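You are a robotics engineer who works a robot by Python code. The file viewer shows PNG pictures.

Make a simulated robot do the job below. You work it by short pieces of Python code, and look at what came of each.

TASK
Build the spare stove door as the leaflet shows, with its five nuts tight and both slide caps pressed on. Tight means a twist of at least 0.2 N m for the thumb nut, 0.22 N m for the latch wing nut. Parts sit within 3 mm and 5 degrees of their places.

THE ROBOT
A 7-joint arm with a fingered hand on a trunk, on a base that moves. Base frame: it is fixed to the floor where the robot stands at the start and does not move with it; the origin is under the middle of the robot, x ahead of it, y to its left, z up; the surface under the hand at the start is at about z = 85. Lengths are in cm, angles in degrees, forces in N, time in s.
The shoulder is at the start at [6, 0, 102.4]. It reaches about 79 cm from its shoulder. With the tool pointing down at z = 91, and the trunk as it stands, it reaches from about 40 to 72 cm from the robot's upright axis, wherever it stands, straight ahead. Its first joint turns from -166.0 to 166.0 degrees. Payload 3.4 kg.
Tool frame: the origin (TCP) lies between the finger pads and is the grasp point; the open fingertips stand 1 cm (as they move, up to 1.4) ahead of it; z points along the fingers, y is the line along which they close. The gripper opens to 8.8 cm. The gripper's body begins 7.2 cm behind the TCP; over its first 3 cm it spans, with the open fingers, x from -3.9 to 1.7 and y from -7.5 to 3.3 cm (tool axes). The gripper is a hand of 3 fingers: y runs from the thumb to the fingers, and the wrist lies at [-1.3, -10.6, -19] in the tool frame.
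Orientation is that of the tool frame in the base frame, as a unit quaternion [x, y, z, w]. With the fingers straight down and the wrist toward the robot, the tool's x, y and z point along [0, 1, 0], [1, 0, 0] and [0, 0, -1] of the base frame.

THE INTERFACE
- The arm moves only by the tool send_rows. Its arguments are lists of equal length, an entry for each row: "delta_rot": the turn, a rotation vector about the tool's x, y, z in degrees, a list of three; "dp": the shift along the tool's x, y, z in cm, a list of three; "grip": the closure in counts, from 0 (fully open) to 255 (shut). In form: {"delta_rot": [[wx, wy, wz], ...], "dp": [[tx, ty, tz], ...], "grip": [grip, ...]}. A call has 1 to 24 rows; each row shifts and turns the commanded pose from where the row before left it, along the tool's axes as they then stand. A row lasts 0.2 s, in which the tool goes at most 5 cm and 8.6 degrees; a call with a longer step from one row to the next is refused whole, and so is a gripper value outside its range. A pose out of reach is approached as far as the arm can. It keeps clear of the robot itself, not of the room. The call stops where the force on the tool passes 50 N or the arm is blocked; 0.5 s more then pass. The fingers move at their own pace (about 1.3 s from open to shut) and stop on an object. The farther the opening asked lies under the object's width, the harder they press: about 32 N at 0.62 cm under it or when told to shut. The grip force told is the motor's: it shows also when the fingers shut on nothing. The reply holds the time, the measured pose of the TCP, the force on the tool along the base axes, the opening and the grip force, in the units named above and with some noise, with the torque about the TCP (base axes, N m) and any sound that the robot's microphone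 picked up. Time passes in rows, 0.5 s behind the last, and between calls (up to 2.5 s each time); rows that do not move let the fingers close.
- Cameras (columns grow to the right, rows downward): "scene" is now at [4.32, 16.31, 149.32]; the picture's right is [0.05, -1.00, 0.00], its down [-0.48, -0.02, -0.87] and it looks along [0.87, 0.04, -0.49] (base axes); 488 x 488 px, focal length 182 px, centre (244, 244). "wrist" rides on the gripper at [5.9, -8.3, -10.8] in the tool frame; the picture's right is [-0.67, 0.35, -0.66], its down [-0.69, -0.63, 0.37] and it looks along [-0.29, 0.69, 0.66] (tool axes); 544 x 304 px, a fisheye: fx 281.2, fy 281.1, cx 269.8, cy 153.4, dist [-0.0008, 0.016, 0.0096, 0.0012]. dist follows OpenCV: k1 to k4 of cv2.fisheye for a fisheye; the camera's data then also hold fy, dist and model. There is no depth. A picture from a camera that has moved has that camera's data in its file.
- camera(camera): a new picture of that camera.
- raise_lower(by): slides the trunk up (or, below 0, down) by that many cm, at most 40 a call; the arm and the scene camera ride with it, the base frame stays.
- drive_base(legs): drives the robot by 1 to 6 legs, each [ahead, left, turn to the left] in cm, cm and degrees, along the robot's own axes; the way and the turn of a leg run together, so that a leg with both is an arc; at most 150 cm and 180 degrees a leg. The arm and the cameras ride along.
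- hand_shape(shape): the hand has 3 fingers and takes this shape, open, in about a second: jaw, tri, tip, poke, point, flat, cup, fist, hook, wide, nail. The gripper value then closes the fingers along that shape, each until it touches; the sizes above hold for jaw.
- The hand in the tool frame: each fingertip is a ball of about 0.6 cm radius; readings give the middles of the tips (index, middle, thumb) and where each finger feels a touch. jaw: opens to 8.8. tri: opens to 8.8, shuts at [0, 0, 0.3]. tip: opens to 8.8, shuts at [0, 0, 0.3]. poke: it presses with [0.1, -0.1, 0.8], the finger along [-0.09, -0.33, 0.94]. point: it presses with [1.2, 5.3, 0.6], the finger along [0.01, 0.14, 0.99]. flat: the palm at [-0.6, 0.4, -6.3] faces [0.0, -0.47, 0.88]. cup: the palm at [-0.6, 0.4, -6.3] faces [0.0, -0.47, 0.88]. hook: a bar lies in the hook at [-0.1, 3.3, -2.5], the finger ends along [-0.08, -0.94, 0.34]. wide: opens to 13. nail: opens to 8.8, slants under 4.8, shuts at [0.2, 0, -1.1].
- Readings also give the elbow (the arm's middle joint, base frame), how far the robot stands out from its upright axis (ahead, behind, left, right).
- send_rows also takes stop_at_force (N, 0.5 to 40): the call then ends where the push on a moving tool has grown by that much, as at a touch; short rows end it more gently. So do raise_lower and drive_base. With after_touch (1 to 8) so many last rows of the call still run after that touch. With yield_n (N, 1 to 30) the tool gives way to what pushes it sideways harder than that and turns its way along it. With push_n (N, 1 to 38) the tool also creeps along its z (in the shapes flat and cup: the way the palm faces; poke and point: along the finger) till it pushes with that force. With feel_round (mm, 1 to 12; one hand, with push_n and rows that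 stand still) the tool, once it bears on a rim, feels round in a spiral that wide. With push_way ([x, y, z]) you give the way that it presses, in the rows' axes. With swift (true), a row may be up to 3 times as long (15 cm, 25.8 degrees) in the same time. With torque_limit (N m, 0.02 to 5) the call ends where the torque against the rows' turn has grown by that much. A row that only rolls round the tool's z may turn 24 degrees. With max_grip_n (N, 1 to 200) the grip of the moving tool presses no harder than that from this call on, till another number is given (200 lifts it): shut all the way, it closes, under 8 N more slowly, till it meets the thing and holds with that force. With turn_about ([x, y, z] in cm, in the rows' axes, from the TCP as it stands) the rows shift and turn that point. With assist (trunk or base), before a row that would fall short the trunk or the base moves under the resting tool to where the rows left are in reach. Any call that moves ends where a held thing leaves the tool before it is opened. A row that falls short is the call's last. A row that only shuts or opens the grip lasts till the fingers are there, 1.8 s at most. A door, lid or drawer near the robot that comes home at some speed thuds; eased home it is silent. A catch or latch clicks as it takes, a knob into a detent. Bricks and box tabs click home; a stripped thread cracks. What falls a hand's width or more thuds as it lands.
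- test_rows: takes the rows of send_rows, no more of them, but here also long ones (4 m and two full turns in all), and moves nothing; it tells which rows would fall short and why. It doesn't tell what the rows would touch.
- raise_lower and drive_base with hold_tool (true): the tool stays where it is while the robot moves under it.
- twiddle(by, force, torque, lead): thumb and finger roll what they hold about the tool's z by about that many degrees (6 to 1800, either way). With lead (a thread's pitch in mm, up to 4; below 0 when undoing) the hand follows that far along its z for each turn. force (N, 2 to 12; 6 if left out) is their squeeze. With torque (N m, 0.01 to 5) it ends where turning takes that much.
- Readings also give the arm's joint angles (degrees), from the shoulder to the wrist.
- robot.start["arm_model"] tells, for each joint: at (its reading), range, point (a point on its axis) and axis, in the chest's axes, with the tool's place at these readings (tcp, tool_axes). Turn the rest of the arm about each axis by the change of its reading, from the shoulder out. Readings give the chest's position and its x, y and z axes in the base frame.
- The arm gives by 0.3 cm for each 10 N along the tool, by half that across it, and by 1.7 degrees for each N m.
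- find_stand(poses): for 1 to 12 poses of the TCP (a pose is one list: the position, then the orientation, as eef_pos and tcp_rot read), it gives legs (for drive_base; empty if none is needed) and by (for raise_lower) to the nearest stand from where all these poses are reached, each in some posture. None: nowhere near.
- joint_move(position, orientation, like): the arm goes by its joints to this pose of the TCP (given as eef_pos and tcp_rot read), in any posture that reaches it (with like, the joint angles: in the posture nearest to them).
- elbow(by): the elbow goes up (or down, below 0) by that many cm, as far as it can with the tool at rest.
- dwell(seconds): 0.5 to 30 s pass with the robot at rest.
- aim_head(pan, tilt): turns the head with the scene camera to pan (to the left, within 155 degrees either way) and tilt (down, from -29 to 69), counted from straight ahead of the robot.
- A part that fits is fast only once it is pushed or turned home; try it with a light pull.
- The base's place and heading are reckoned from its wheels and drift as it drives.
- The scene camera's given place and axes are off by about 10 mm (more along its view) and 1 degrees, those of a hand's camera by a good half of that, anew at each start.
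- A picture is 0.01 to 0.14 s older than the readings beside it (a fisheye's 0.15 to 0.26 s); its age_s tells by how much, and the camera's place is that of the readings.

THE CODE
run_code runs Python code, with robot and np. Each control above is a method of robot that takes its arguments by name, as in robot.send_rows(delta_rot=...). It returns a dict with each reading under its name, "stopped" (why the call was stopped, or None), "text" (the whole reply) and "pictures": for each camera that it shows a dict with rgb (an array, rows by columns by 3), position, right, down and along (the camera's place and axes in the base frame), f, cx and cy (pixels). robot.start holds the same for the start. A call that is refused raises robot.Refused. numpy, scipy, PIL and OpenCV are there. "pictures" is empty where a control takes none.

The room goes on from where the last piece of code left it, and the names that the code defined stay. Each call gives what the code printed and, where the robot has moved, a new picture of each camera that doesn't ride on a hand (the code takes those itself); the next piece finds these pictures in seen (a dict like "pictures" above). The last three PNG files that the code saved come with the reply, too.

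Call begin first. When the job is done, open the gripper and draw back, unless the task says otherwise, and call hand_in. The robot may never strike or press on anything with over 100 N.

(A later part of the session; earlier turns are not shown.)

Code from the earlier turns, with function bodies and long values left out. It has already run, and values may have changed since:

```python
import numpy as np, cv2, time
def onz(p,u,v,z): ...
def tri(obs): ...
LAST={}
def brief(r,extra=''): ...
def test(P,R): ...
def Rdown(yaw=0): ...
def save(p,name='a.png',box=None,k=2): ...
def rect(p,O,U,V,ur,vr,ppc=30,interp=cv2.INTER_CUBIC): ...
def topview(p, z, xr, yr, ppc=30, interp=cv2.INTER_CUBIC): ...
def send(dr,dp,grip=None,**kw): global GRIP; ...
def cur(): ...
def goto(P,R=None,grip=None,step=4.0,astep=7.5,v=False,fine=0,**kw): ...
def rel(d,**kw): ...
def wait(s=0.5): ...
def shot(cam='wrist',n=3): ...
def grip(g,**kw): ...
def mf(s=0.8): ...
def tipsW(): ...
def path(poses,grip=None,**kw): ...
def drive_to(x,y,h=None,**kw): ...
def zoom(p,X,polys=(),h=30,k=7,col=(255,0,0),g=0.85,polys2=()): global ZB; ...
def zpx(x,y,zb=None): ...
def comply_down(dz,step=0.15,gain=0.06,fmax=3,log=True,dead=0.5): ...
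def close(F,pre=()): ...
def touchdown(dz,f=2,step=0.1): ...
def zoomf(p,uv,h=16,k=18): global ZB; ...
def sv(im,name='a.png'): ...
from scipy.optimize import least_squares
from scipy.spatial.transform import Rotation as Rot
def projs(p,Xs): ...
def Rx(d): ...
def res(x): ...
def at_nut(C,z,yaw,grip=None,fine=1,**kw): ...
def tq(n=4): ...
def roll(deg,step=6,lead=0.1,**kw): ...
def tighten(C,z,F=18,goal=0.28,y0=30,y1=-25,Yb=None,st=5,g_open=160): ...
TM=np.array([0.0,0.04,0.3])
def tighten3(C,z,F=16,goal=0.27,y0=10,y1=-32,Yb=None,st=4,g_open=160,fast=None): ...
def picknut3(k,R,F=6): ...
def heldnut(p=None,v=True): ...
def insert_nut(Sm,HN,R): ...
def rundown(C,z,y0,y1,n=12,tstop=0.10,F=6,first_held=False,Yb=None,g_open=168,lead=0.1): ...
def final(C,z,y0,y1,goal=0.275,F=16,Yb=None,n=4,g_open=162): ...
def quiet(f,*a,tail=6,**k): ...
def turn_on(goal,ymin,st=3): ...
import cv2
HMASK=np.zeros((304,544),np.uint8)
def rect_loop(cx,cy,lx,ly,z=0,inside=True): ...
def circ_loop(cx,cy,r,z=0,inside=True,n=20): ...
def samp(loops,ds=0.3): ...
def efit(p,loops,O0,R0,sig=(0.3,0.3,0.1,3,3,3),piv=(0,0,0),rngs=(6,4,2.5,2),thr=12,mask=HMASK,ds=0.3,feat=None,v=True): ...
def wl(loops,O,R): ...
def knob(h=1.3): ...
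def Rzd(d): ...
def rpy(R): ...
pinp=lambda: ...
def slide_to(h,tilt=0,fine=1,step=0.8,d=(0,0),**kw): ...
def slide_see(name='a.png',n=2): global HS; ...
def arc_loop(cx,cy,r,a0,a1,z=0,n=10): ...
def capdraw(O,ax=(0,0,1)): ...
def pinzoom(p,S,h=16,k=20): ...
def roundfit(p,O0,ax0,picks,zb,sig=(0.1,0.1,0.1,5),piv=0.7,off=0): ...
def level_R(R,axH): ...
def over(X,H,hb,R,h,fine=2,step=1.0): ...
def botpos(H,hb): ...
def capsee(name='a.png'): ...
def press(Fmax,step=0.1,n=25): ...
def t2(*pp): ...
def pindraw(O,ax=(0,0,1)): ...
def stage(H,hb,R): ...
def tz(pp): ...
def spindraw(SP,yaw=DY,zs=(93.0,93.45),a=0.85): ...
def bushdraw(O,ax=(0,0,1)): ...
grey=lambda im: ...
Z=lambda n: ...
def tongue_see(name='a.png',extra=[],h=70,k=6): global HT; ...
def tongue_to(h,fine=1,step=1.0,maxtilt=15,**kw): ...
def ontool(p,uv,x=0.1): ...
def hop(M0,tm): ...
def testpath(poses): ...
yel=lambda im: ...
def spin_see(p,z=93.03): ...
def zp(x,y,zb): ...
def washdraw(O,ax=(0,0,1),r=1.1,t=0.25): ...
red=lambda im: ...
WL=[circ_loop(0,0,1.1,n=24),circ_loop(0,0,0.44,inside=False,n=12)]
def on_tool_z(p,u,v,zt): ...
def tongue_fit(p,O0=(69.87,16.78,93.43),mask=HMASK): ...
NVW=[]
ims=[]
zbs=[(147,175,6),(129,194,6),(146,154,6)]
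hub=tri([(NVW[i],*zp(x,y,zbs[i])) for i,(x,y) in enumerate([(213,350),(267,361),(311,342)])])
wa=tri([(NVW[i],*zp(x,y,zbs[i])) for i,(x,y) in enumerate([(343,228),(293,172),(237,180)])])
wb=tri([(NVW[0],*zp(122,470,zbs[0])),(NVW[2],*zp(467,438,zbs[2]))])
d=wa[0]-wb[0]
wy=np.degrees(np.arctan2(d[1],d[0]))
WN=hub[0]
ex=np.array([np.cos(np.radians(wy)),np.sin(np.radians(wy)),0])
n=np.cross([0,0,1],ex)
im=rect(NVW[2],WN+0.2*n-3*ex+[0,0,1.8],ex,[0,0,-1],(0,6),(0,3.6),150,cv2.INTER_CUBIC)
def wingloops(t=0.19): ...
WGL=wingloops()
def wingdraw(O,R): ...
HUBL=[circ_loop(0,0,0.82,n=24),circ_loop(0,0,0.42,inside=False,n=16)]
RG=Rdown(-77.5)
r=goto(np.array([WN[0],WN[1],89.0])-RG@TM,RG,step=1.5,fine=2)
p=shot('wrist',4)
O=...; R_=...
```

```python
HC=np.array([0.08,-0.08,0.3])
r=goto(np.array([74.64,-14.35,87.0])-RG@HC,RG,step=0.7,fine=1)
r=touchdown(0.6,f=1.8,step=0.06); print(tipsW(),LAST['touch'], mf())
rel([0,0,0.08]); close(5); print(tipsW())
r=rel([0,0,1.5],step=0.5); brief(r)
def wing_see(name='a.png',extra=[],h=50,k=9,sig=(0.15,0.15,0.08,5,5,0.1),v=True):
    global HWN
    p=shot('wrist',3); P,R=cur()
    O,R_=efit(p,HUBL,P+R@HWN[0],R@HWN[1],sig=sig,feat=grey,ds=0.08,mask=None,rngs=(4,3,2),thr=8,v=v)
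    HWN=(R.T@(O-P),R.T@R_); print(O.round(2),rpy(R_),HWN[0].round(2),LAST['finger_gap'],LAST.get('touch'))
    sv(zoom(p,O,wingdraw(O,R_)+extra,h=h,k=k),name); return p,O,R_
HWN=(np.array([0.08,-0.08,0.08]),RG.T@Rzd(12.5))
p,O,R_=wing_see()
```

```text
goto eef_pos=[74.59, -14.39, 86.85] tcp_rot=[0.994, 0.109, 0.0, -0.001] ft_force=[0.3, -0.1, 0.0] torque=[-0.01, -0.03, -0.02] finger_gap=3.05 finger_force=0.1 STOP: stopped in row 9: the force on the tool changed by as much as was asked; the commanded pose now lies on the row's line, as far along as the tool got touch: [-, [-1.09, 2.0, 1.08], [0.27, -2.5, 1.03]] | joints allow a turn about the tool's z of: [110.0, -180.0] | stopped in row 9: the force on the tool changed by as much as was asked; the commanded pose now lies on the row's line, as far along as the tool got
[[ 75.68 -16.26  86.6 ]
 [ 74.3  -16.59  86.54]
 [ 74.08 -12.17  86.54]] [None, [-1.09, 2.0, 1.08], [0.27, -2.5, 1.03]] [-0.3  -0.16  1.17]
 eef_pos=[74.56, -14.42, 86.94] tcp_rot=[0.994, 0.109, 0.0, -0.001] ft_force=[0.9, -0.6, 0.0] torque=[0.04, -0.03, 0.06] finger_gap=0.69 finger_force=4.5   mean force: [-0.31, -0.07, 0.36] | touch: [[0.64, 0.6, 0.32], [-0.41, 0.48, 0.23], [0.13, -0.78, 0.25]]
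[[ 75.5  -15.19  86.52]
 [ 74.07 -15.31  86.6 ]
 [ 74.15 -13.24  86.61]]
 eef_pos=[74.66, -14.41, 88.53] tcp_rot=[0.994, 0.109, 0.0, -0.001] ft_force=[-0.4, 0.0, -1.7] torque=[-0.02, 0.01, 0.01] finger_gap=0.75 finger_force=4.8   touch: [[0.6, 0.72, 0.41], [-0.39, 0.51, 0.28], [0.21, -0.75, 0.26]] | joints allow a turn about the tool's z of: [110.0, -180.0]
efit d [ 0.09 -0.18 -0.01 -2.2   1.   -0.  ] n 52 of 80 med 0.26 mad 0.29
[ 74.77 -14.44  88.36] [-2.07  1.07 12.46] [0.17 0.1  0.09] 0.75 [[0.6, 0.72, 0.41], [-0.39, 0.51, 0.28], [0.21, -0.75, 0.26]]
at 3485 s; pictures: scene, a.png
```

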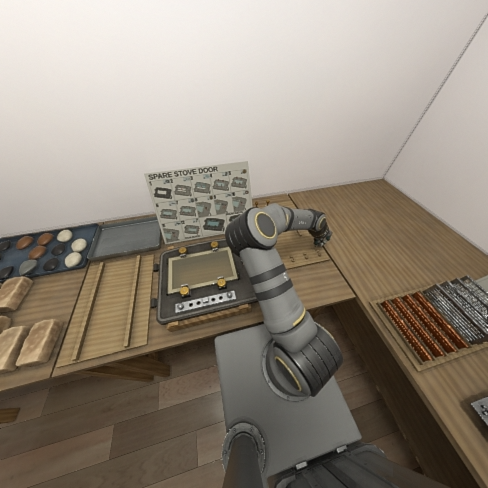

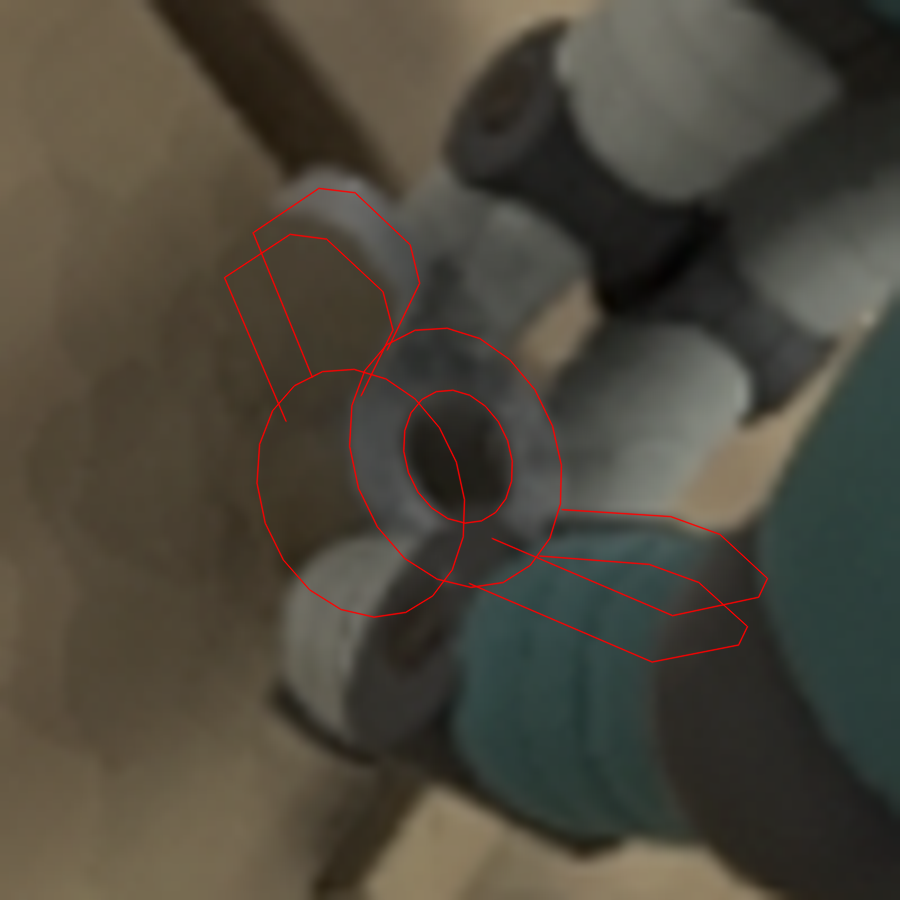

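```python
HWN=(np.array([0.2,0.04,0.03]),HWN[1])
rel([0,0,3.5],step=1.2)
r=drive_to(23.6,12.8); brief(r)
r=path([(np.array([72,-8,95.]),Rdown(-40)),(np.array([73,2,98]),Rdown(10)),(np.array([72,12,99]),Rdown(60))]); brief(r)
RWn=Rdown(95)
r=goto(np.array([69.72,18.75,98.0])-RWn@HWN[0],RWn,step=2,fine=2); brief(r); print(LAST['joint angles'])
p,O,R_=wing_see(extra=spindraw(np.array([69.72,18.75,95.17]))[:2],h=60,k=8,sig=(0.1,0.1,0.03,5,5,0.1))
O1,R1,hc=tongue_fit(p); print(O1.round(2),rpy(R1),hc.round(2))
sv(zoom(p,O+[0,0,-2],[],h=55,k=9),'b.png'); print(ZB)
```

```text
base [23.95, 12.99, 2.7] None
 eef_pos=[68.63, -14.52, 91.98] tcp_rot=[0.994, 0.109, 0.0, -0.001] ft_force=[-0.2, -0.3, -0.1] torque=[0.01, 0.04, -0.02] finger_gap=0.75 finger_force=4.9   touch: [[0.64, 0.66, 0.41], [-0.43, 0.49, 0.31], [0.09, -0.78, 0.25]]
 eef_pos=[72.04, 11.99, 99.04] tcp_rot=[0.257, 0.966, 0.0, 0.0] ft_force=[-0.1, -0.4, -0.3] torque=[0.03, 0.03, 0.03] finger_gap=0.74 finger_force=4.7   touch: [[0.62, 0.75, 0.44], [-0.29, 0.5, 0.29], [0.13, -0.7, 0.37]] | joints allow a turn about the tool's z of: [50.0, -110.0]
 eef_pos=[70.01, 18.67, 98.07] tcp_rot=[-0.042, 0.999, 0.0, -0.003] ft_force=[-0.2, -0.1, -0.2] torque=[-0.01, 0.0, 0.02] finger_gap=0.68 finger_force=4.6   touch: [[0.66, 0.67, 0.38], [-0.32, 0.5, 0.31], [0.23, -0.64, 0.32]] | joints allow a turn about the tool's z of: [70.0, -110.0]
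[2.6, 25.1, -8.8, 95.1, 41.3, 74.7, -119.4]
efit d [ 0.11 -0.   -0.01 -1.53 -5.23  0.  ] n 55 of 80 med 0.23 mad 0.29
[69.61 18.73 97.98] [  -3.73   -4.27 -174.79] [0.31 0.04 0.04] 0.68 [[0.66, 0.67, 0.38], [-0.32, 0.5, 0.31], [0.23, -0.64, 0.32]]
efit d [-0.06  0.02  0.   -0.17  0.1  -0.1 ] n 101 of 140 med 0.05 mad 0.13
[69.86 16.72 93.43] [-0.17  0.1  92.3 ] [69.78 18.72 93.43]
(np.int64(186), np.int64(152), 9)
at 3496 s; pictures: scene, a.png, b.png
```

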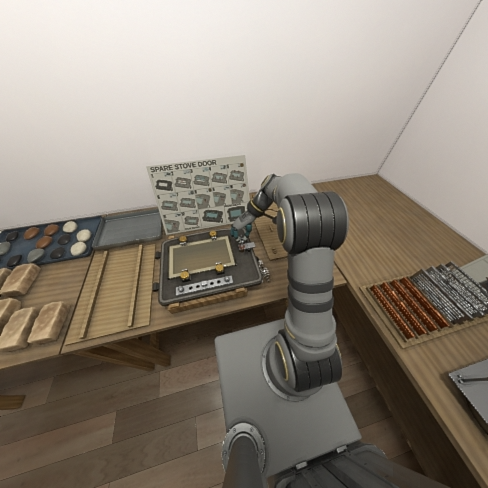

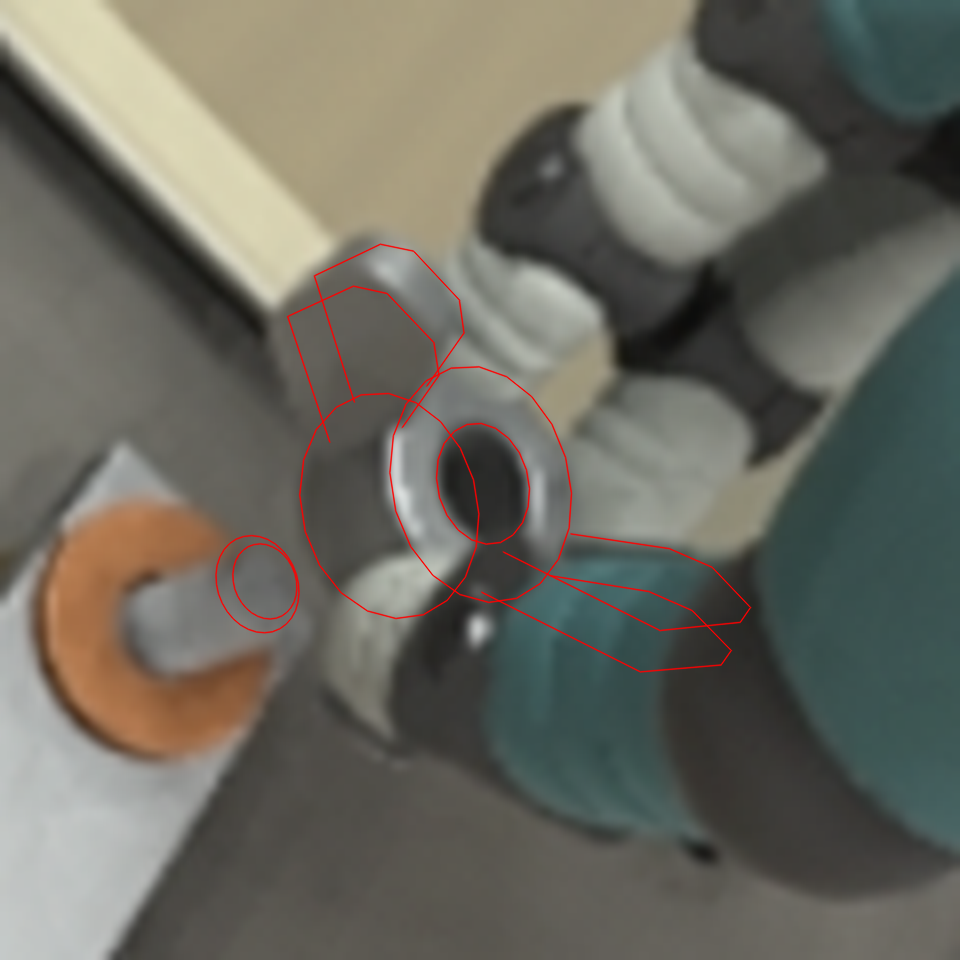

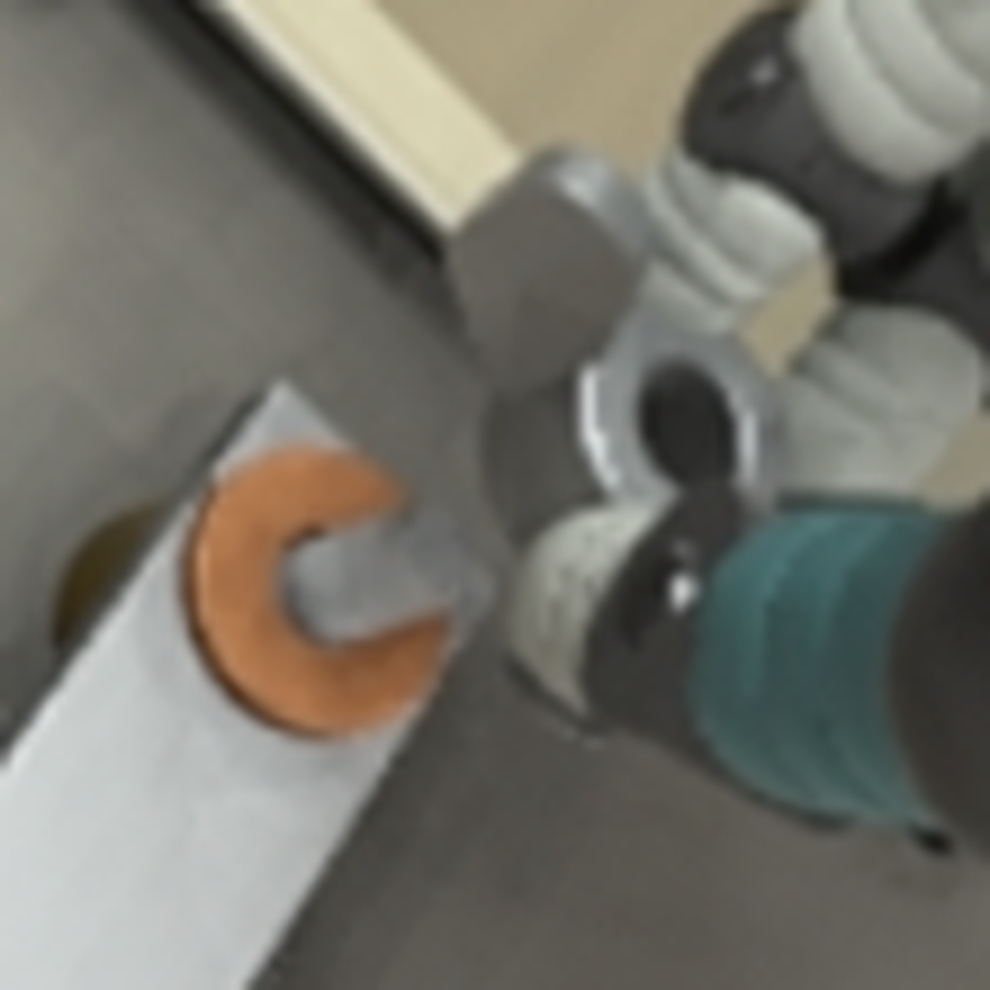

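```python
zb=(186,152,9)
P,R=p['P'],p['R']
# nut frame: x along the wing on tool +x side, y toward the thumb
R0n=R@np.diag([1,-1,-1.])
pts=np.array([[0,0,0],[1.93,0.19,0.78],[1.87,0.19,-0.12],[1.75,-0.19,0.96],[1.27,0.19,0.95]])
px=np.array([zpx(688,427,zb),zpx(535,185,zb),zpx(445,255,zb),zpx(575,150,zb),zpx(612,238,zb)])
def res(x):
    Rn=R0n@Rot.from_rotvec(np.radians(x[3:])).as_matrix(); O=P+R@x[:3]
    r=list(((projs(p,O+pts@Rn.T)-px)/np.array([0.4,1,1,1.2,1.5])[:,None]).ravel())
    for zz,ux in ((0,577),(-1.0,482)):
        q=projs(p,O+circ_loop(0,0,0.82,zz,n=60)@Rn.T); r.append((q[:,0].min()-zpx(ux,0,zb)[0])/0.6)
    mid=x[:3]+R.T@Rn@np.array([0,0,-0.28])
    return np.r_[r,(mid-[0.25,0.05,0.33])/np.array([0.08,0.08,0.12]),x[3:]/10]
s=least_squares(res,np.array([0.3,0.04,0.04,0,0,0.])); print(s.x.round(2),s.fun.round(1))
Rn=R0n@Rot.from_rotvec(np.radians(s.x[3:])).as_matrix(); O=P+R@s.x[:3]; print(O,Rn[:,2], 'bottom',O-Rn[:,2])
Ow,_=efit(p,WL[:1],[69.78,18.72,93.68],np.eye(3),sig=(0.2,0.2,0.02,0.1,0.1,0.1),feat=red,ds=0.1,mask=HMASK,rngs=(3,2),thr=10); print(Ow)
sv(zoom(p,O,wingdraw(O,Rn)+washdraw(Ow),h=60,k=8),'a.png')
```

```text
[ 0.29  0.08  0.09  5.77  3.21 -1.56] [-0.2  0.1 -1.5 -0.3 -0.6 -0.2  1.2 -0.1  0.8  0.7  0.5  0.2  0.3  0.
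  0.3  0.6  0.3 -0.2]
[69.635 18.772 97.929] [-0.062  0.096  0.993] bottom [69.697 18.676 96.936]
efit d [-0.06 -0.09  0.    0.01 -0.   -0.  ] n 36 of 48 med 0.06 mad 0.13
[69.717 18.633 93.681]
at 3496 s; pictures: a.png
```

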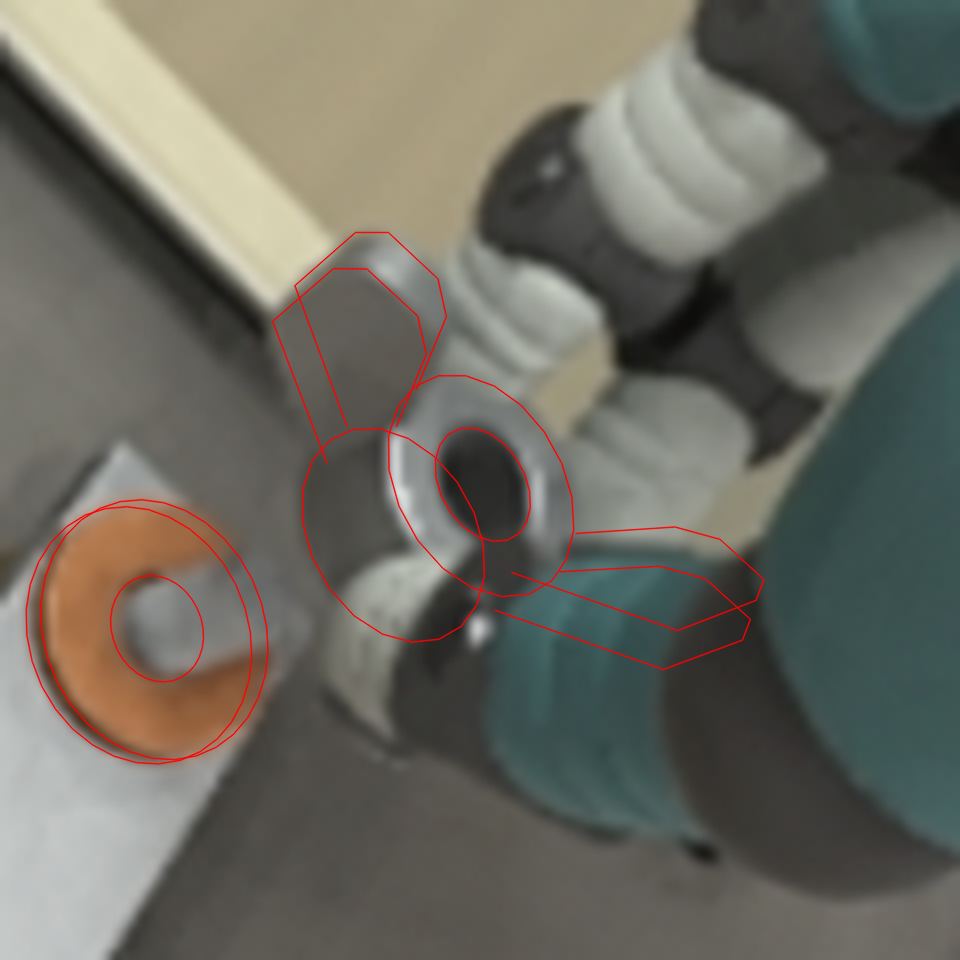

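```python
HWN=(R.T@(O-P),R.T@Rn); axH=HWN[1][:,2]; hb=HWN[0]-axH*1.0
RL=level_R(RWn,axH); print(RL@axH, rpy(RL))
S_=np.array([69.77,18.71,95.17])
r=goto(S_+[0,0,0.3]-RL@hb,RL,step=0.6,astep=3,fine=2); print(mf(0.5))
p=shot('wrist',2); P,R=cur()
sv(zoom(p,S_+[0,0,0.5],wingdraw(P+R@HWN[0],R@HWN[1])+spindraw(S_)[:2]+washdraw(np.array([S_[0],S_[1],93.68])),h=50,k=9),'a.png')
r=touchdown(1.0,f=2,step=0.08); brief(r); print(mf(0.5))
p=shot('wrist',3); P,R=cur(); print(P+R@hb)
sv(zoom(p,S_+[0,0,0.5],[],h=50,k=9),'b.png')
```

```text
[0. 0. 1.] [ 174.18   -3.13 -174.84]
[-0.34  0.12 -0.64]
goto eef_pos=[70.03, 18.78, 95.9] tcp_rot=[-0.044, 0.997, 0.05, -0.027] ft_force=[0.3, 1.2, -0.3] torque=[-0.01, 0.0, -0.03] finger_gap=0.49 finger_force=5.0 STOP: stopped in row 11: the force on the tool changed by as much as was asked; the commanded pose now lies on the row's line, as far along as the tool got touch: [[0.73, 0.57, 0.34], [-0.4, 0.37, 0.67], [0.1, -0.74, 0.15]] | joints allow a turn about the tool's z of: [80.0, -100.0] | stopped in row 11: the force on the tool changed by as much as was asked; the commanded pose now lies on the row's line, as far along as the tool got
 eef_pos=[70.03, 18.78, 95.9] tcp_rot=[-0.044, 0.997, 0.05, -0.027] ft_force=[0.3, 1.2, -0.3] torque=[-0.01, 0.0, -0.03] finger_gap=0.49 finger_force=5.0 STOP: stopped in row 11: the force on the tool changed by as much as was asked; the commanded pose now lies on the row's line, as far along as the tool got touch: [[0.73, 0.57, 0.34], [-0.4, 0.37, 0.67], [0.1, -0.74, 0.15]] | joints allow a turn about the tool's z of: [80.0, -100.0] | stopped in row 11: the force on the tool changed by as much as was asked; the commanded pose now lies on the row's line, as far along as the tool got
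[ 0.76  1.93 -0.71]
[69.695 18.689 94.791]
at 3502 s; pictures: scene, a.png, b.png
```

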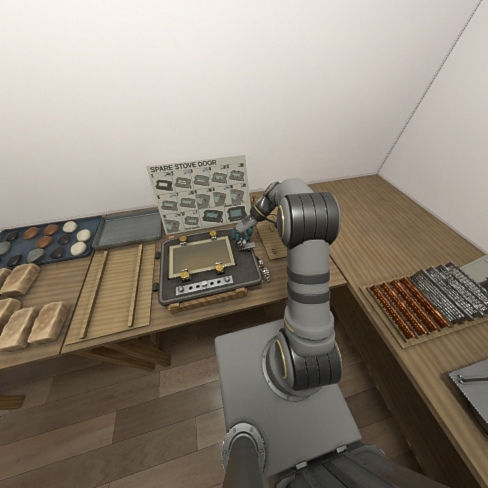

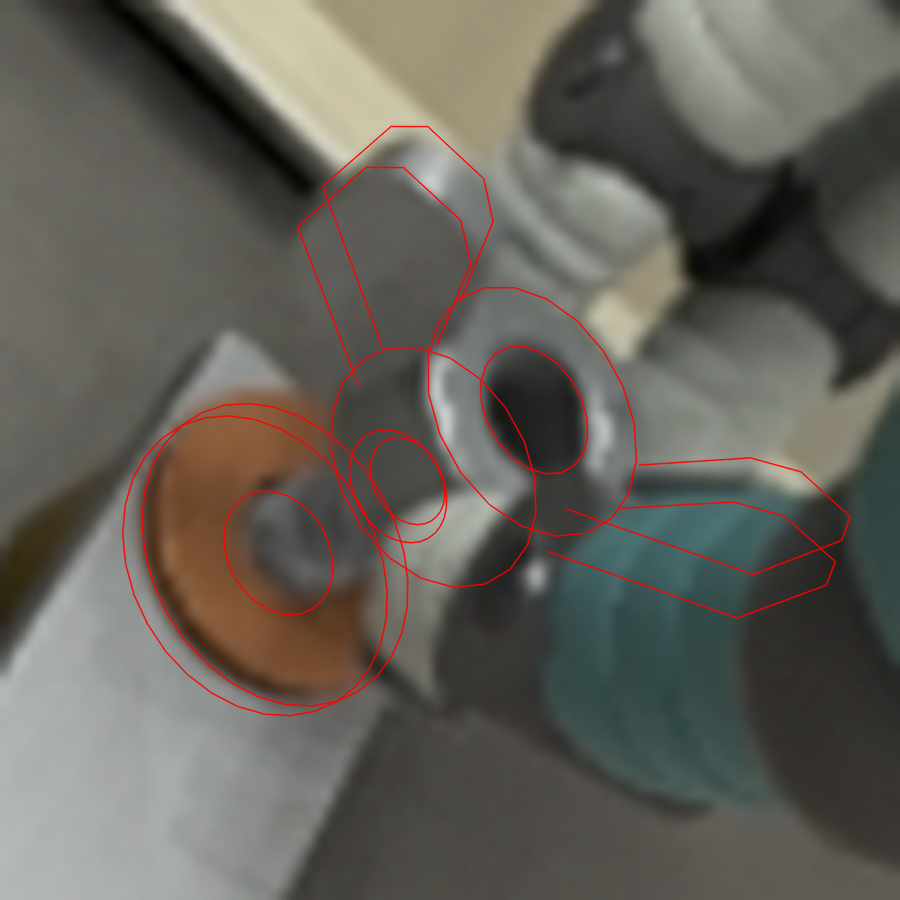

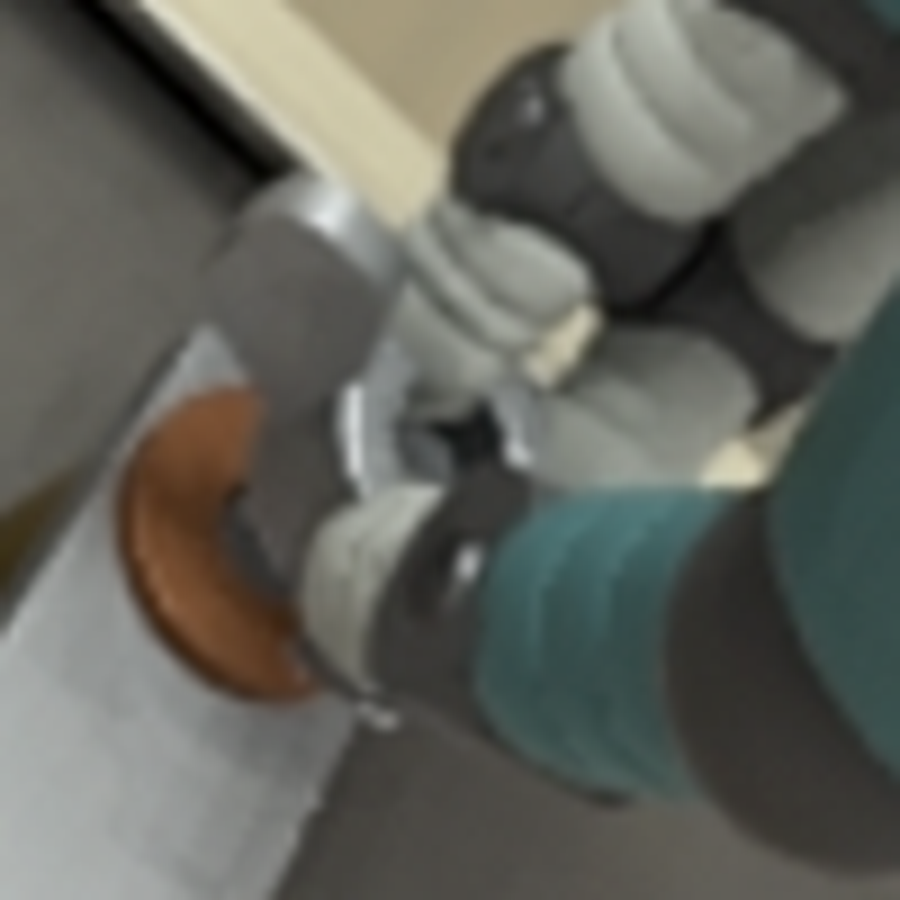

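```python
rel([0.04,0.12,0]); print(mf(0.5))
f=comply_down(0.7,step=0.12,fmax=2.0)
p=shot('wrist',3); P,R=cur(); print(P+R@hb,LAST['finger_gap'],LAST['touch'])
sv(zoom(p,S_+[0,0,0.2],[],h=50,k=9),'b.png')
```

```text
[-0.16  0.09  0.13]
[70.01 18.75 95.86] [-0.12  0.37 -0.25]
[70.05 18.79 95.71] [-0.23 -0.62  0.04]
[70.06 18.77 95.59] [ 0.84  0.05 -0.07]
[70.09 18.74 95.47] [-1.35  0.99  0.31]
[70.01 18.8  95.47] [-0.56 -0.18  0.97]
[69.98 18.79 95.36] [1.29 1.1  1.89]
[70.06 18.86 95.36] [ 0.65 -0.16  1.36]
[70.1  18.86 95.24] [ 0.51 -0.55  4.2 ]
[69.808 18.924 94.172] 0.5 [[0.65, 0.62, 0.46], [-0.78, 0.1, 0.19], [0.03, -0.8, 0.25]]
at 3512 s; pictures: scene, b.png
```

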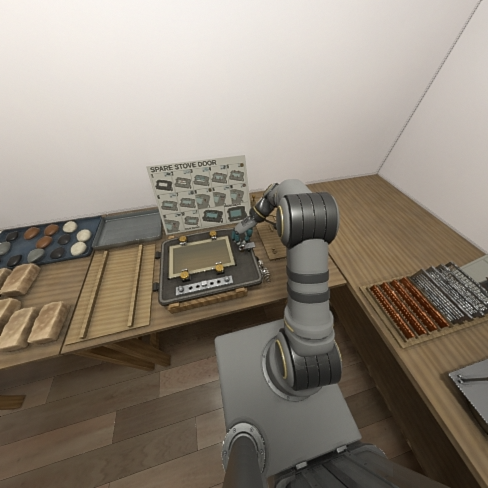

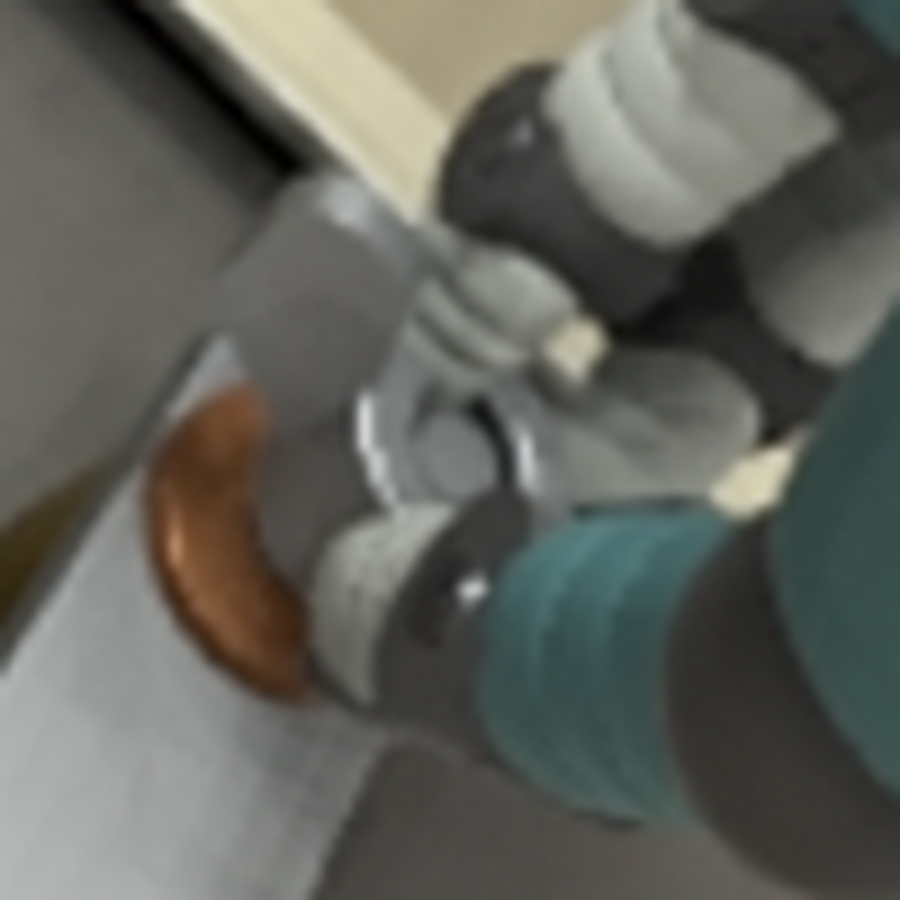

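```python
r=grip(135); brief(r); print(LAST['finger_gap'])
C_=np.array([69.8,18.78]); 
r=at_nut(C_,95.6,95,step=0.6,astep=4,fine=2)
def wn_fit(p,O0,wy,sz=0.15):
    return efit(p,HUBL,O0,Rzd(wy),sig=(0.2,0.2,sz,0.5,0.5,0.1),feat=grey,ds=0.08,mask=None,rngs=(4,3,2),thr=8)
p=shot('wrist',4); O1,R1,hc=tongue_fit(p); print(hc.round(2),rpy(R1))
O,R_=wn_fit(p,[hc[0],hc[1],95.2],185); print(O.round(2))
sv(zoom(p,O,wingdraw(O,R_)+washdraw(hc+[0,0,0.25]),h=50,k=9),'a.png')
def arc(C,z,y0,y1,step=7.5):
    n=int(np.ceil(abs(y1-y0)/step)); return [(np.array([C[0],C[1],z])-Rdown(y)@TM,Rdown(y)) for y in np.linspace(y0,y1,n+1)[1:]]
print(testpath(arc(C_,95,95,5))); print(testpath(arc(C_,95,95,190)))
```

```text
eef_pos=[70.02, 18.88, 95.29] tcp_rot=[-0.044, 0.997, 0.049, -0.027] ft_force=[-0.3, -0.5, 0.2] torque=[0.02, 0.0, 0.01] finger_gap=3.99 finger_force=0.1   mean force: [0.14, -0.27, 0.36] | joints allow a turn about the tool's z of: [80.0, -110.0]
3.99
efit d [ 0.01  0.05 -0.   -0.08  0.25  0.06] n 77 of 140 med 0.04 mad 0.13
[69.74 18.78 93.42] [-0.08  0.25 92.46]
efit d [ 0.01  0.04  0.11 -0.71  0.1   0.  ] n 80 of 80 med -0.24 mad 0.33
[69.73 18.74 95.31]
every row is in reach
fingertips at the last pose, as now bent (base frame): [[72.3, 19.8, 95.0], [72.5, 18.3, 95.1], [67.1, 18.5, 95.1]]
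every row is in reach
fingertips at the last pose, as now bent (base frame): [[67.5, 17.6, 95.0], [67.1, 19.0, 95.1], [72.5, 19.3, 95.1]]
at 3518 s; pictures: scene, a.png
```

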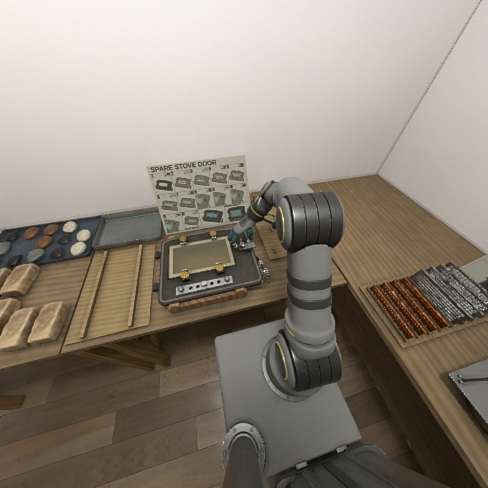

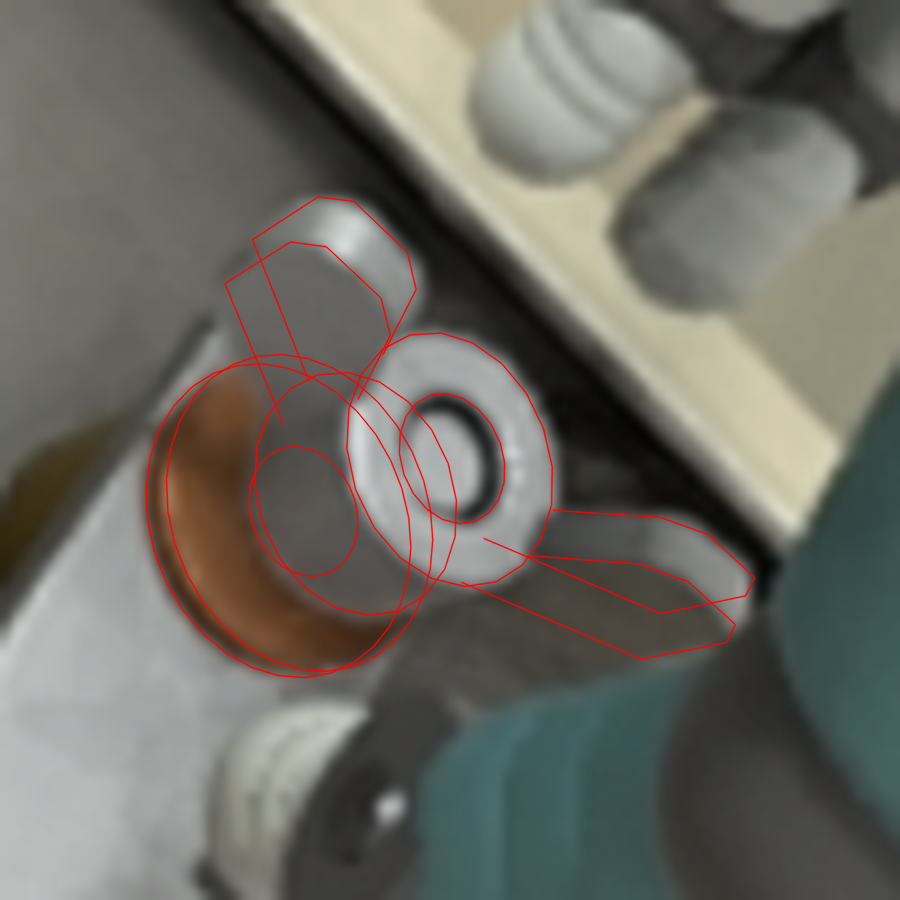

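```python
HCc=np.array([0.12,0.0,0.3])
def wpose(C,z,y): R=Rdown(y); return (np.array([C[0],C[1],z])-R@HCc,R)
def warc(C,z0,z1,y0,y1,step=7.0):
    n=max(1,int(np.ceil(abs(y1-y0)/step))); return [wpose(C,z0+(z1-z0)*i/n,y0+(y1-y0)*i/n) for i in range(1,n+1)]
def wyaw():
    R=cur()[1]; y=np.degrees(np.arctan2(R[1,1],R[0,1])); return y+360 if y<-80 else y
def wgo(C,z,y):
    y0=wyaw()
    if abs(y-y0)>3: path(warc(C,z,z,y0,y,8.4))
    return goto(*wpose(C,z,y),fine=1,step=0.6)
def wstroke(C,z,y0,y1,F=6,lead=0.125,tstop=0.11,chunk=60,gopen=122):
    wgo(C,z,y0)
    send(Z(3),Z(3),grip=255,max_grip_n=F)
    for j in range(4):
        if LAST['finger_force']>0.6*F: break
        wait(0.5)
    print('  shut',LAST['finger_gap'],LAST['ft_force'],LAST.get('touch'))
    y=y0; hit=False
    while y>y1+0.5:
        yn=max(y1,y-chunk); zn=z-lead*(y-yn)/360
        path(warc(C,z,zn,y,yn,7.0),torque_limit=tstop+0.04); stp=LAST['stopped']; t1=LAST['torque'][2]
        wait(0.5); t=(t1+LAST['torque'][2])/2; fm=LAST.get('mean force',LAST['ft_force'])
        yn=wyaw(); z-=lead*(y-yn)/360; y=yn
        print('  ',round(y),round(t,3),fm,LAST['finger_gap'],(stp or '')[:60])
        if t>tstop-0.02: t=tq(3)[2]
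        if t>tstop or (stp and t>tstop-0.03) or np.hypot(fm[0],fm[1])>9: hit=True; break
    grip(gopen)
    return hit,z,y,t
def wlook(name,wy,z):
    p=shot('wrist',3); O,R_=wn_fit(p,[C_[0],C_[1],z],wy); print('hub',O.round(2))
    im=zoom(p,O,wingdraw(O,R_),h=50,k=7); 
    if name: sv(im,name)
    return np.asarray(im),O,p
C_=np.array([69.74,18.77]); zg=95.0
hit,zg,y,t=wstroke(C_,zg,93,4); wlook('a.png',y+90,zg+0.3)
if not hit:
    hit,zg,y,t=wstroke(C_,zg,184,4); wlook('b.png',y+90,zg+0.3)
print(hit,zg,y,t,LAST['joint angles'])
```

```text
shut 0.71 [-0.8, 0.5, 0.4] [[0.51, 0.6, 0.46], [-0.44, 0.63, 0.26], [0.07, -0.77, 0.29]]
   33 0.04 [-1.13, 0.81, -0.05] 0.72 
   4 0.03 [-0.19, 3.62, 0.88] 0.61 
efit d [ 0.09  0.06  0.18 -0.25  0.06 -0.  ] n 69 of 80 med -0.14 mad 0.24
hub [69.67 18.86 95.45]
  shut 0.8 [-0.3, -1.2, -1.1] [[0.41, 0.67, 0.31], [-0.69, 0.56, 0.41], [-0.03, -0.82, 0.26]]
   124 0.02 [-0.07, 1.41, -0.05] 0.64 
   64 0.035 [-1.65, -0.72, 0.43] 0.61 
   4 0.015 [-0.32, -0.39, 0.32] 0.58 
efit d [ 0.02  0.11  0.26 -0.34  0.06 -0.  ] n 70 of 80 med -0.24 mad 0.29
hub [69.63 18.78 95.46]
False 94.90667663158943 4.0412979581490776 0.015 [-18.1, 3.6, -14.8, 130.2, -3.7, 9.5, 5.9]
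at 3552 s; pictures: scene, a.png, b.png
```

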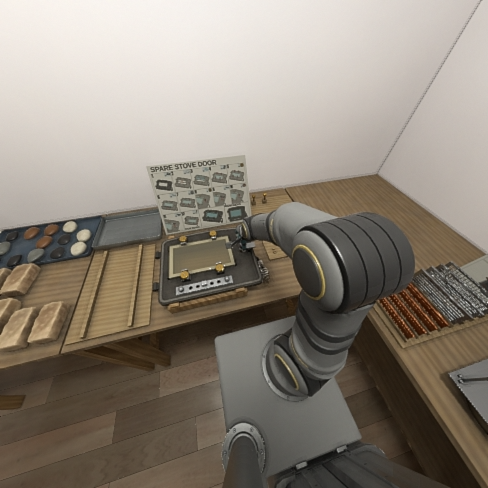

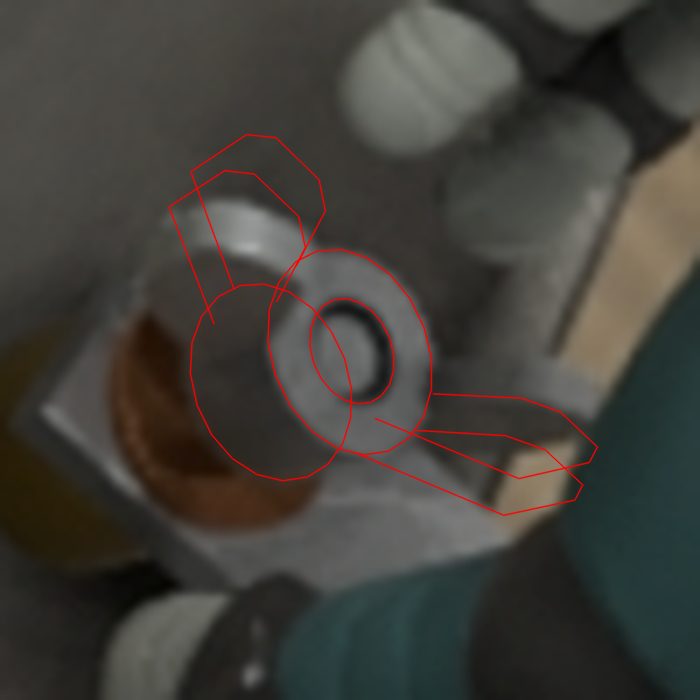

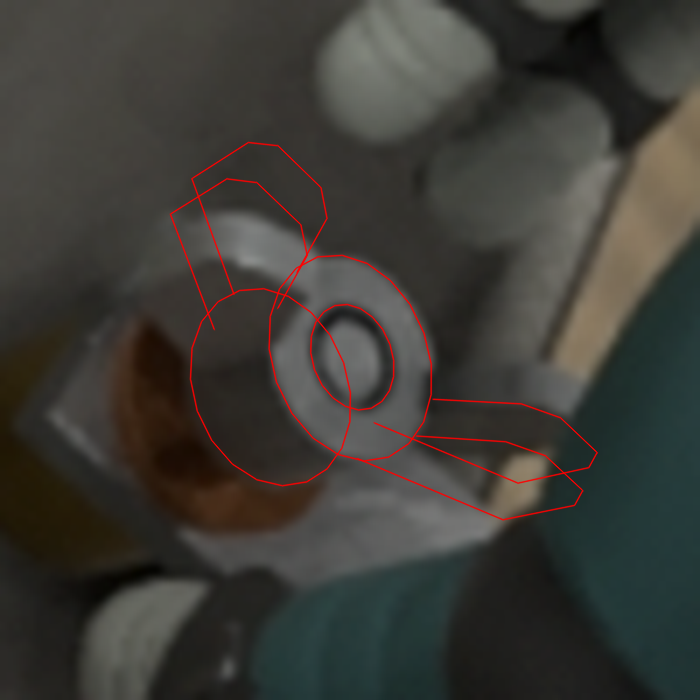

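```python
ims=[]; NST=1.5
for k in range(4):
    hit,zg,y,t=wstroke(C_,zg,190,4,chunk=62); im,O,p=wlook(None,y+110,zg+0.3); ims.append(im)
    print(k,hit,round(zg,2),round(y),round(t,3))
    if hit: break
while len(ims)<4: ims.append(ims[0]*0)
sv(np.vstack([np.hstack(ims[:2]),np.hstack(ims[2:4])]),'a.png')
```

```text
shut 0.95 [0.2, -0.4, -0.6] [[0.56, 0.6, 0.25], [-0.66, 0.51, 0.23], [-0.14, -0.77, 0.21]]
   128 0.03 [-1.33, 0.95, -0.31] 0.92 
   66 0.015 [0.17, 1.73, -0.09] 0.65 
   4 0.03 [0.24, 1.37, 0.13] 0.79 
efit d [ 0.04  0.04  0.22 -0.26  0.07 -0.  ] n 72 of 80 med -0.28 mad 0.28
hub [69.69 18.79 95.36]
0 False 94.84 4 0.03
  shut 0.45 [-2.2, -2.1, 0.9] [[0.7, 0.54, 0.44], [-0.75, 0.51, 0.3], [-0.16, -0.77, 0.28]]
   128 0.025 [-3.18, -0.7, -0.03] 0.48 
   66 0.03 [-2.28, 2.51, 0.21] 0.46 
   4 0.045 [-0.34, 2.11, 0.58] 0.36 
efit d [ 0.06  0.02  0.27 -0.21  0.04 -0.  ] n 68 of 80 med -0.13 mad 0.17
hub [69.7  18.82 95.35]
1 False 94.78 4 0.045
  shut 0.88 [-1.1, -0.7, 0.2] [[0.43, 0.72, 0.28], [-0.75, 0.48, 0.43], [0.05, -0.73, 0.26]]
   128 0.025 [-1.53, 0.0, 0.9] 1.08 
   66 0.04 [-1.04, 1.32, 0.54] 1.01 
   4 0.065 [0.55, 2.08, -0.28] 1.09 
efit d [ 0.    0.03  0.25 -0.23  0.01  0.  ] n 65 of 80 med -0.07 mad 0.2
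hub [69.71 18.76 95.26]
2 False 94.71 4 0.065
  shut 1.03 [-1.2, -0.2, 0.4] [[0.37, 0.76, 0.32], [-0.52, 0.61, 0.46], [0.05, -0.76, 0.23]]
   128 0.025 [0.14, 0.96, 1.09] 0.92 
   66 0.045 [-2.07, 2.41, 0.4] 1.01 
   4 0.035 [-0.19, 0.7, 0.37] 0.98 
efit d [-0.03  0.07  0.25 -0.24 -0.19  0.  ] n 62 of 80 med 0.06 mad 0.28
hub [69.69 18.71 95.19]
3 False 94.65 4 0.035
at 3649 s; pictures: scene, a.png
```

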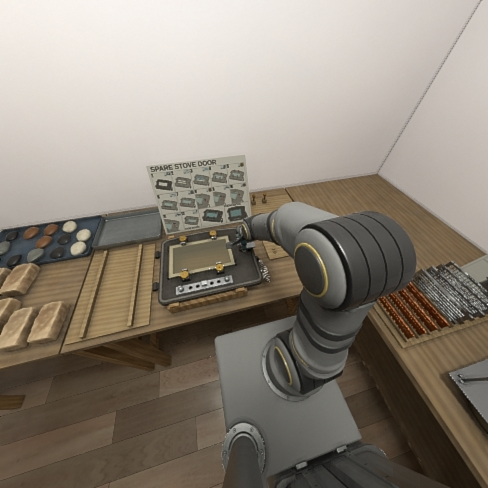

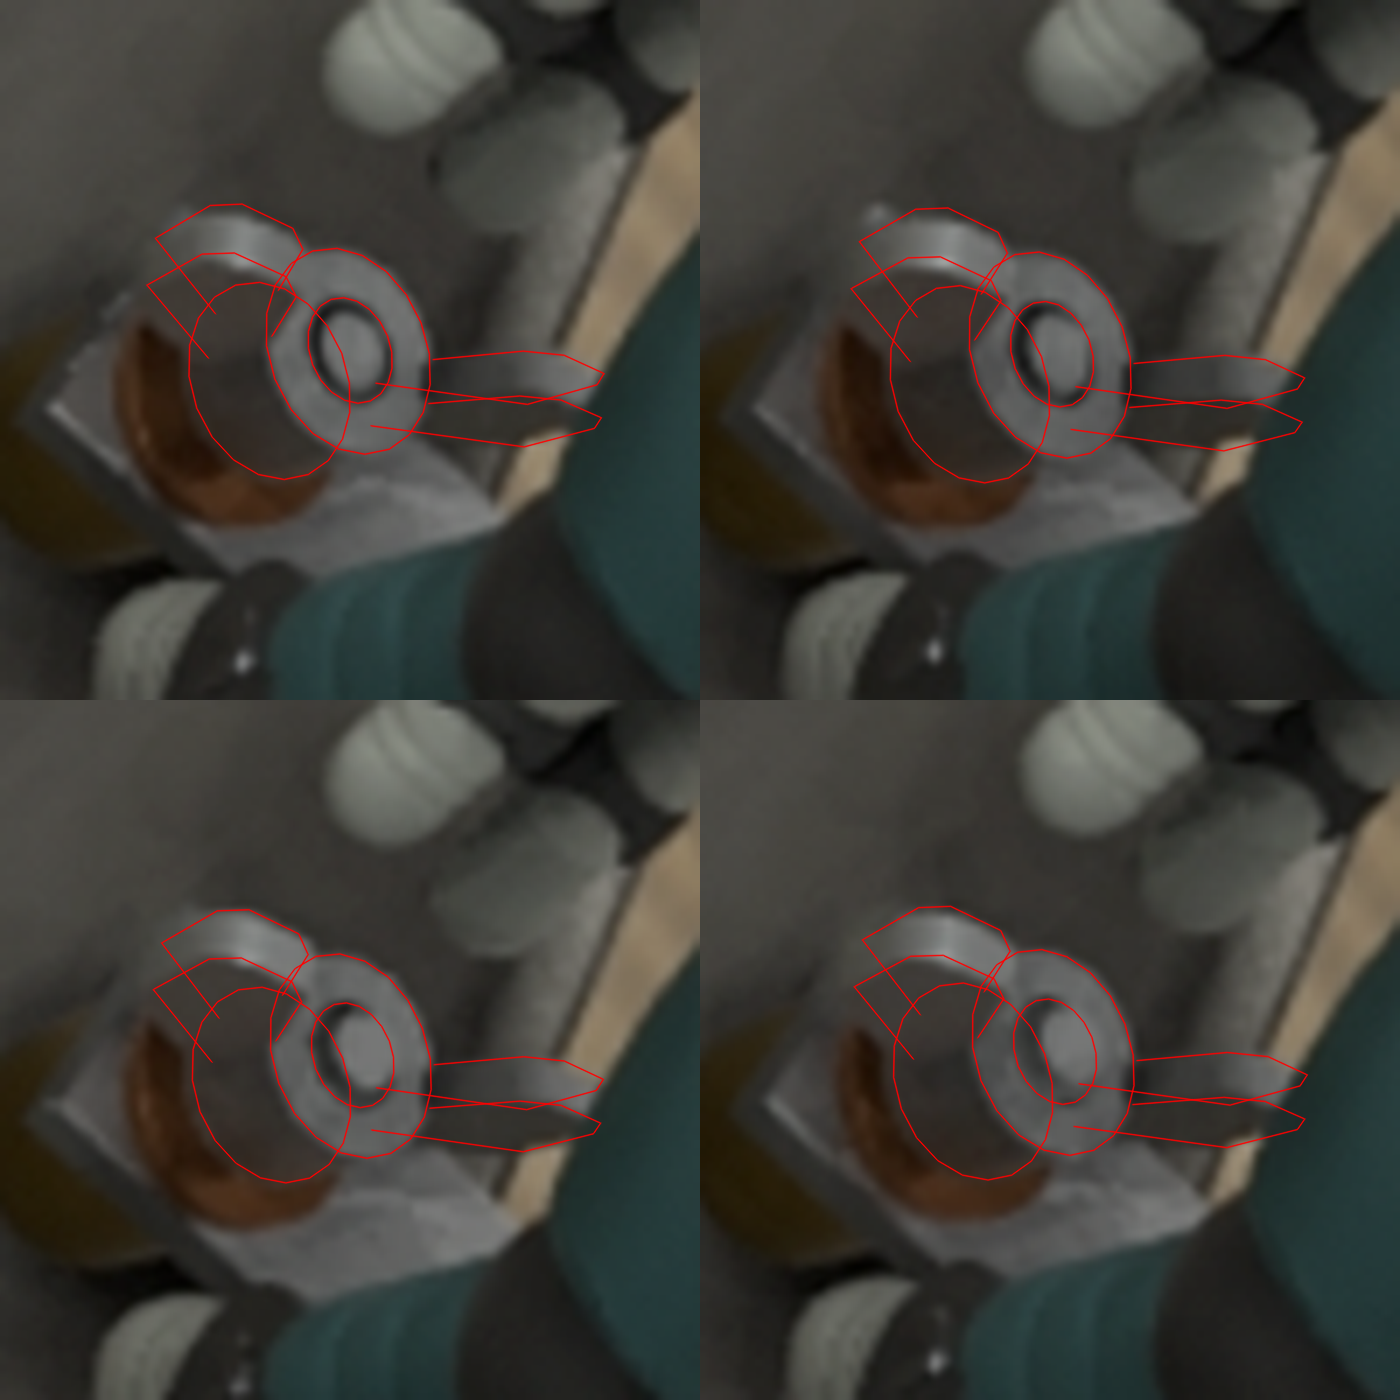

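```python
ims=[]
for k in range(6):
    hit,zg,y,t=wstroke(C_,max(zg,94.46),190,4,chunk=62,tstop=0.10); im,O,p=wlook(None,y+110,zg+0.3); ims.append(im)
    print(k,hit,round(zg,2),round(y),round(t,3))
    if hit: break
ims=ims[-4:]
while len(ims)<4: ims.append(ims[0]*0)
sv(np.vstack([np.hstack(ims[:2]),np.hstack(ims[2:4])]),'a.png')
```

```text
shut 0.87 [-0.5, -0.8, -0.5] [[0.48, 0.77, 0.29], [-0.62, 0.63, 0.33], [0.02, -0.7, 0.33]]
   128 0.03 [0.22, -1.18, -0.19] 0.91 
   66 0.055 [-1.82, -0.06, 0.08] 0.92 
   4 0.035 [-0.79, 1.95, 0.1] 1.01 
efit d [-0.11  0.    0.09 -0.14 -0.15  0.  ] n 61 of 80 med 0.11 mad 0.31
hub [69.78 18.67 94.97]
0 False 94.58 4 0.035
  shut 0.65 [-0.8, -0.4, 0.6] [[0.46, 0.62, 0.34], [-0.42, 0.69, 0.84], [-0.05, -0.82, 0.29]]
   128 0.015 [-0.13, 0.75, 1.35] 0.7 
   66 0.055 [-1.5, -0.22, 0.84] 0.59 
   4 0.035 [-0.74, 1.54, 2.54] 0.82 
efit d [ 0.03  0.06  0.25 -0.16  0.   -0.  ] n 44 of 80 med 0.06 mad 0.25
hub [69.67 18.77 95.07]
1 False 94.52 4 0.035
  shut 0.83 [-0.7, -0.9, 0.0] [[0.5, 0.64, 0.4], [-0.59, 0.58, 0.67], [-0.01, -0.87, 0.24]]
   128 0.085 [-2.66, 1.15, 0.33] 0.75 
   66 0.11 [-1.67, 3.51, 0.06] 0.87 
efit d [ 0.1   0.01  0.33  0.03  0.02 -0.  ] n 56 of 80 med -0.15 mad 0.28
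hub [69.64 18.77 95.11]
2 True 94.48 66 0.127
at 3723 s; pictures: scene, a.png
```

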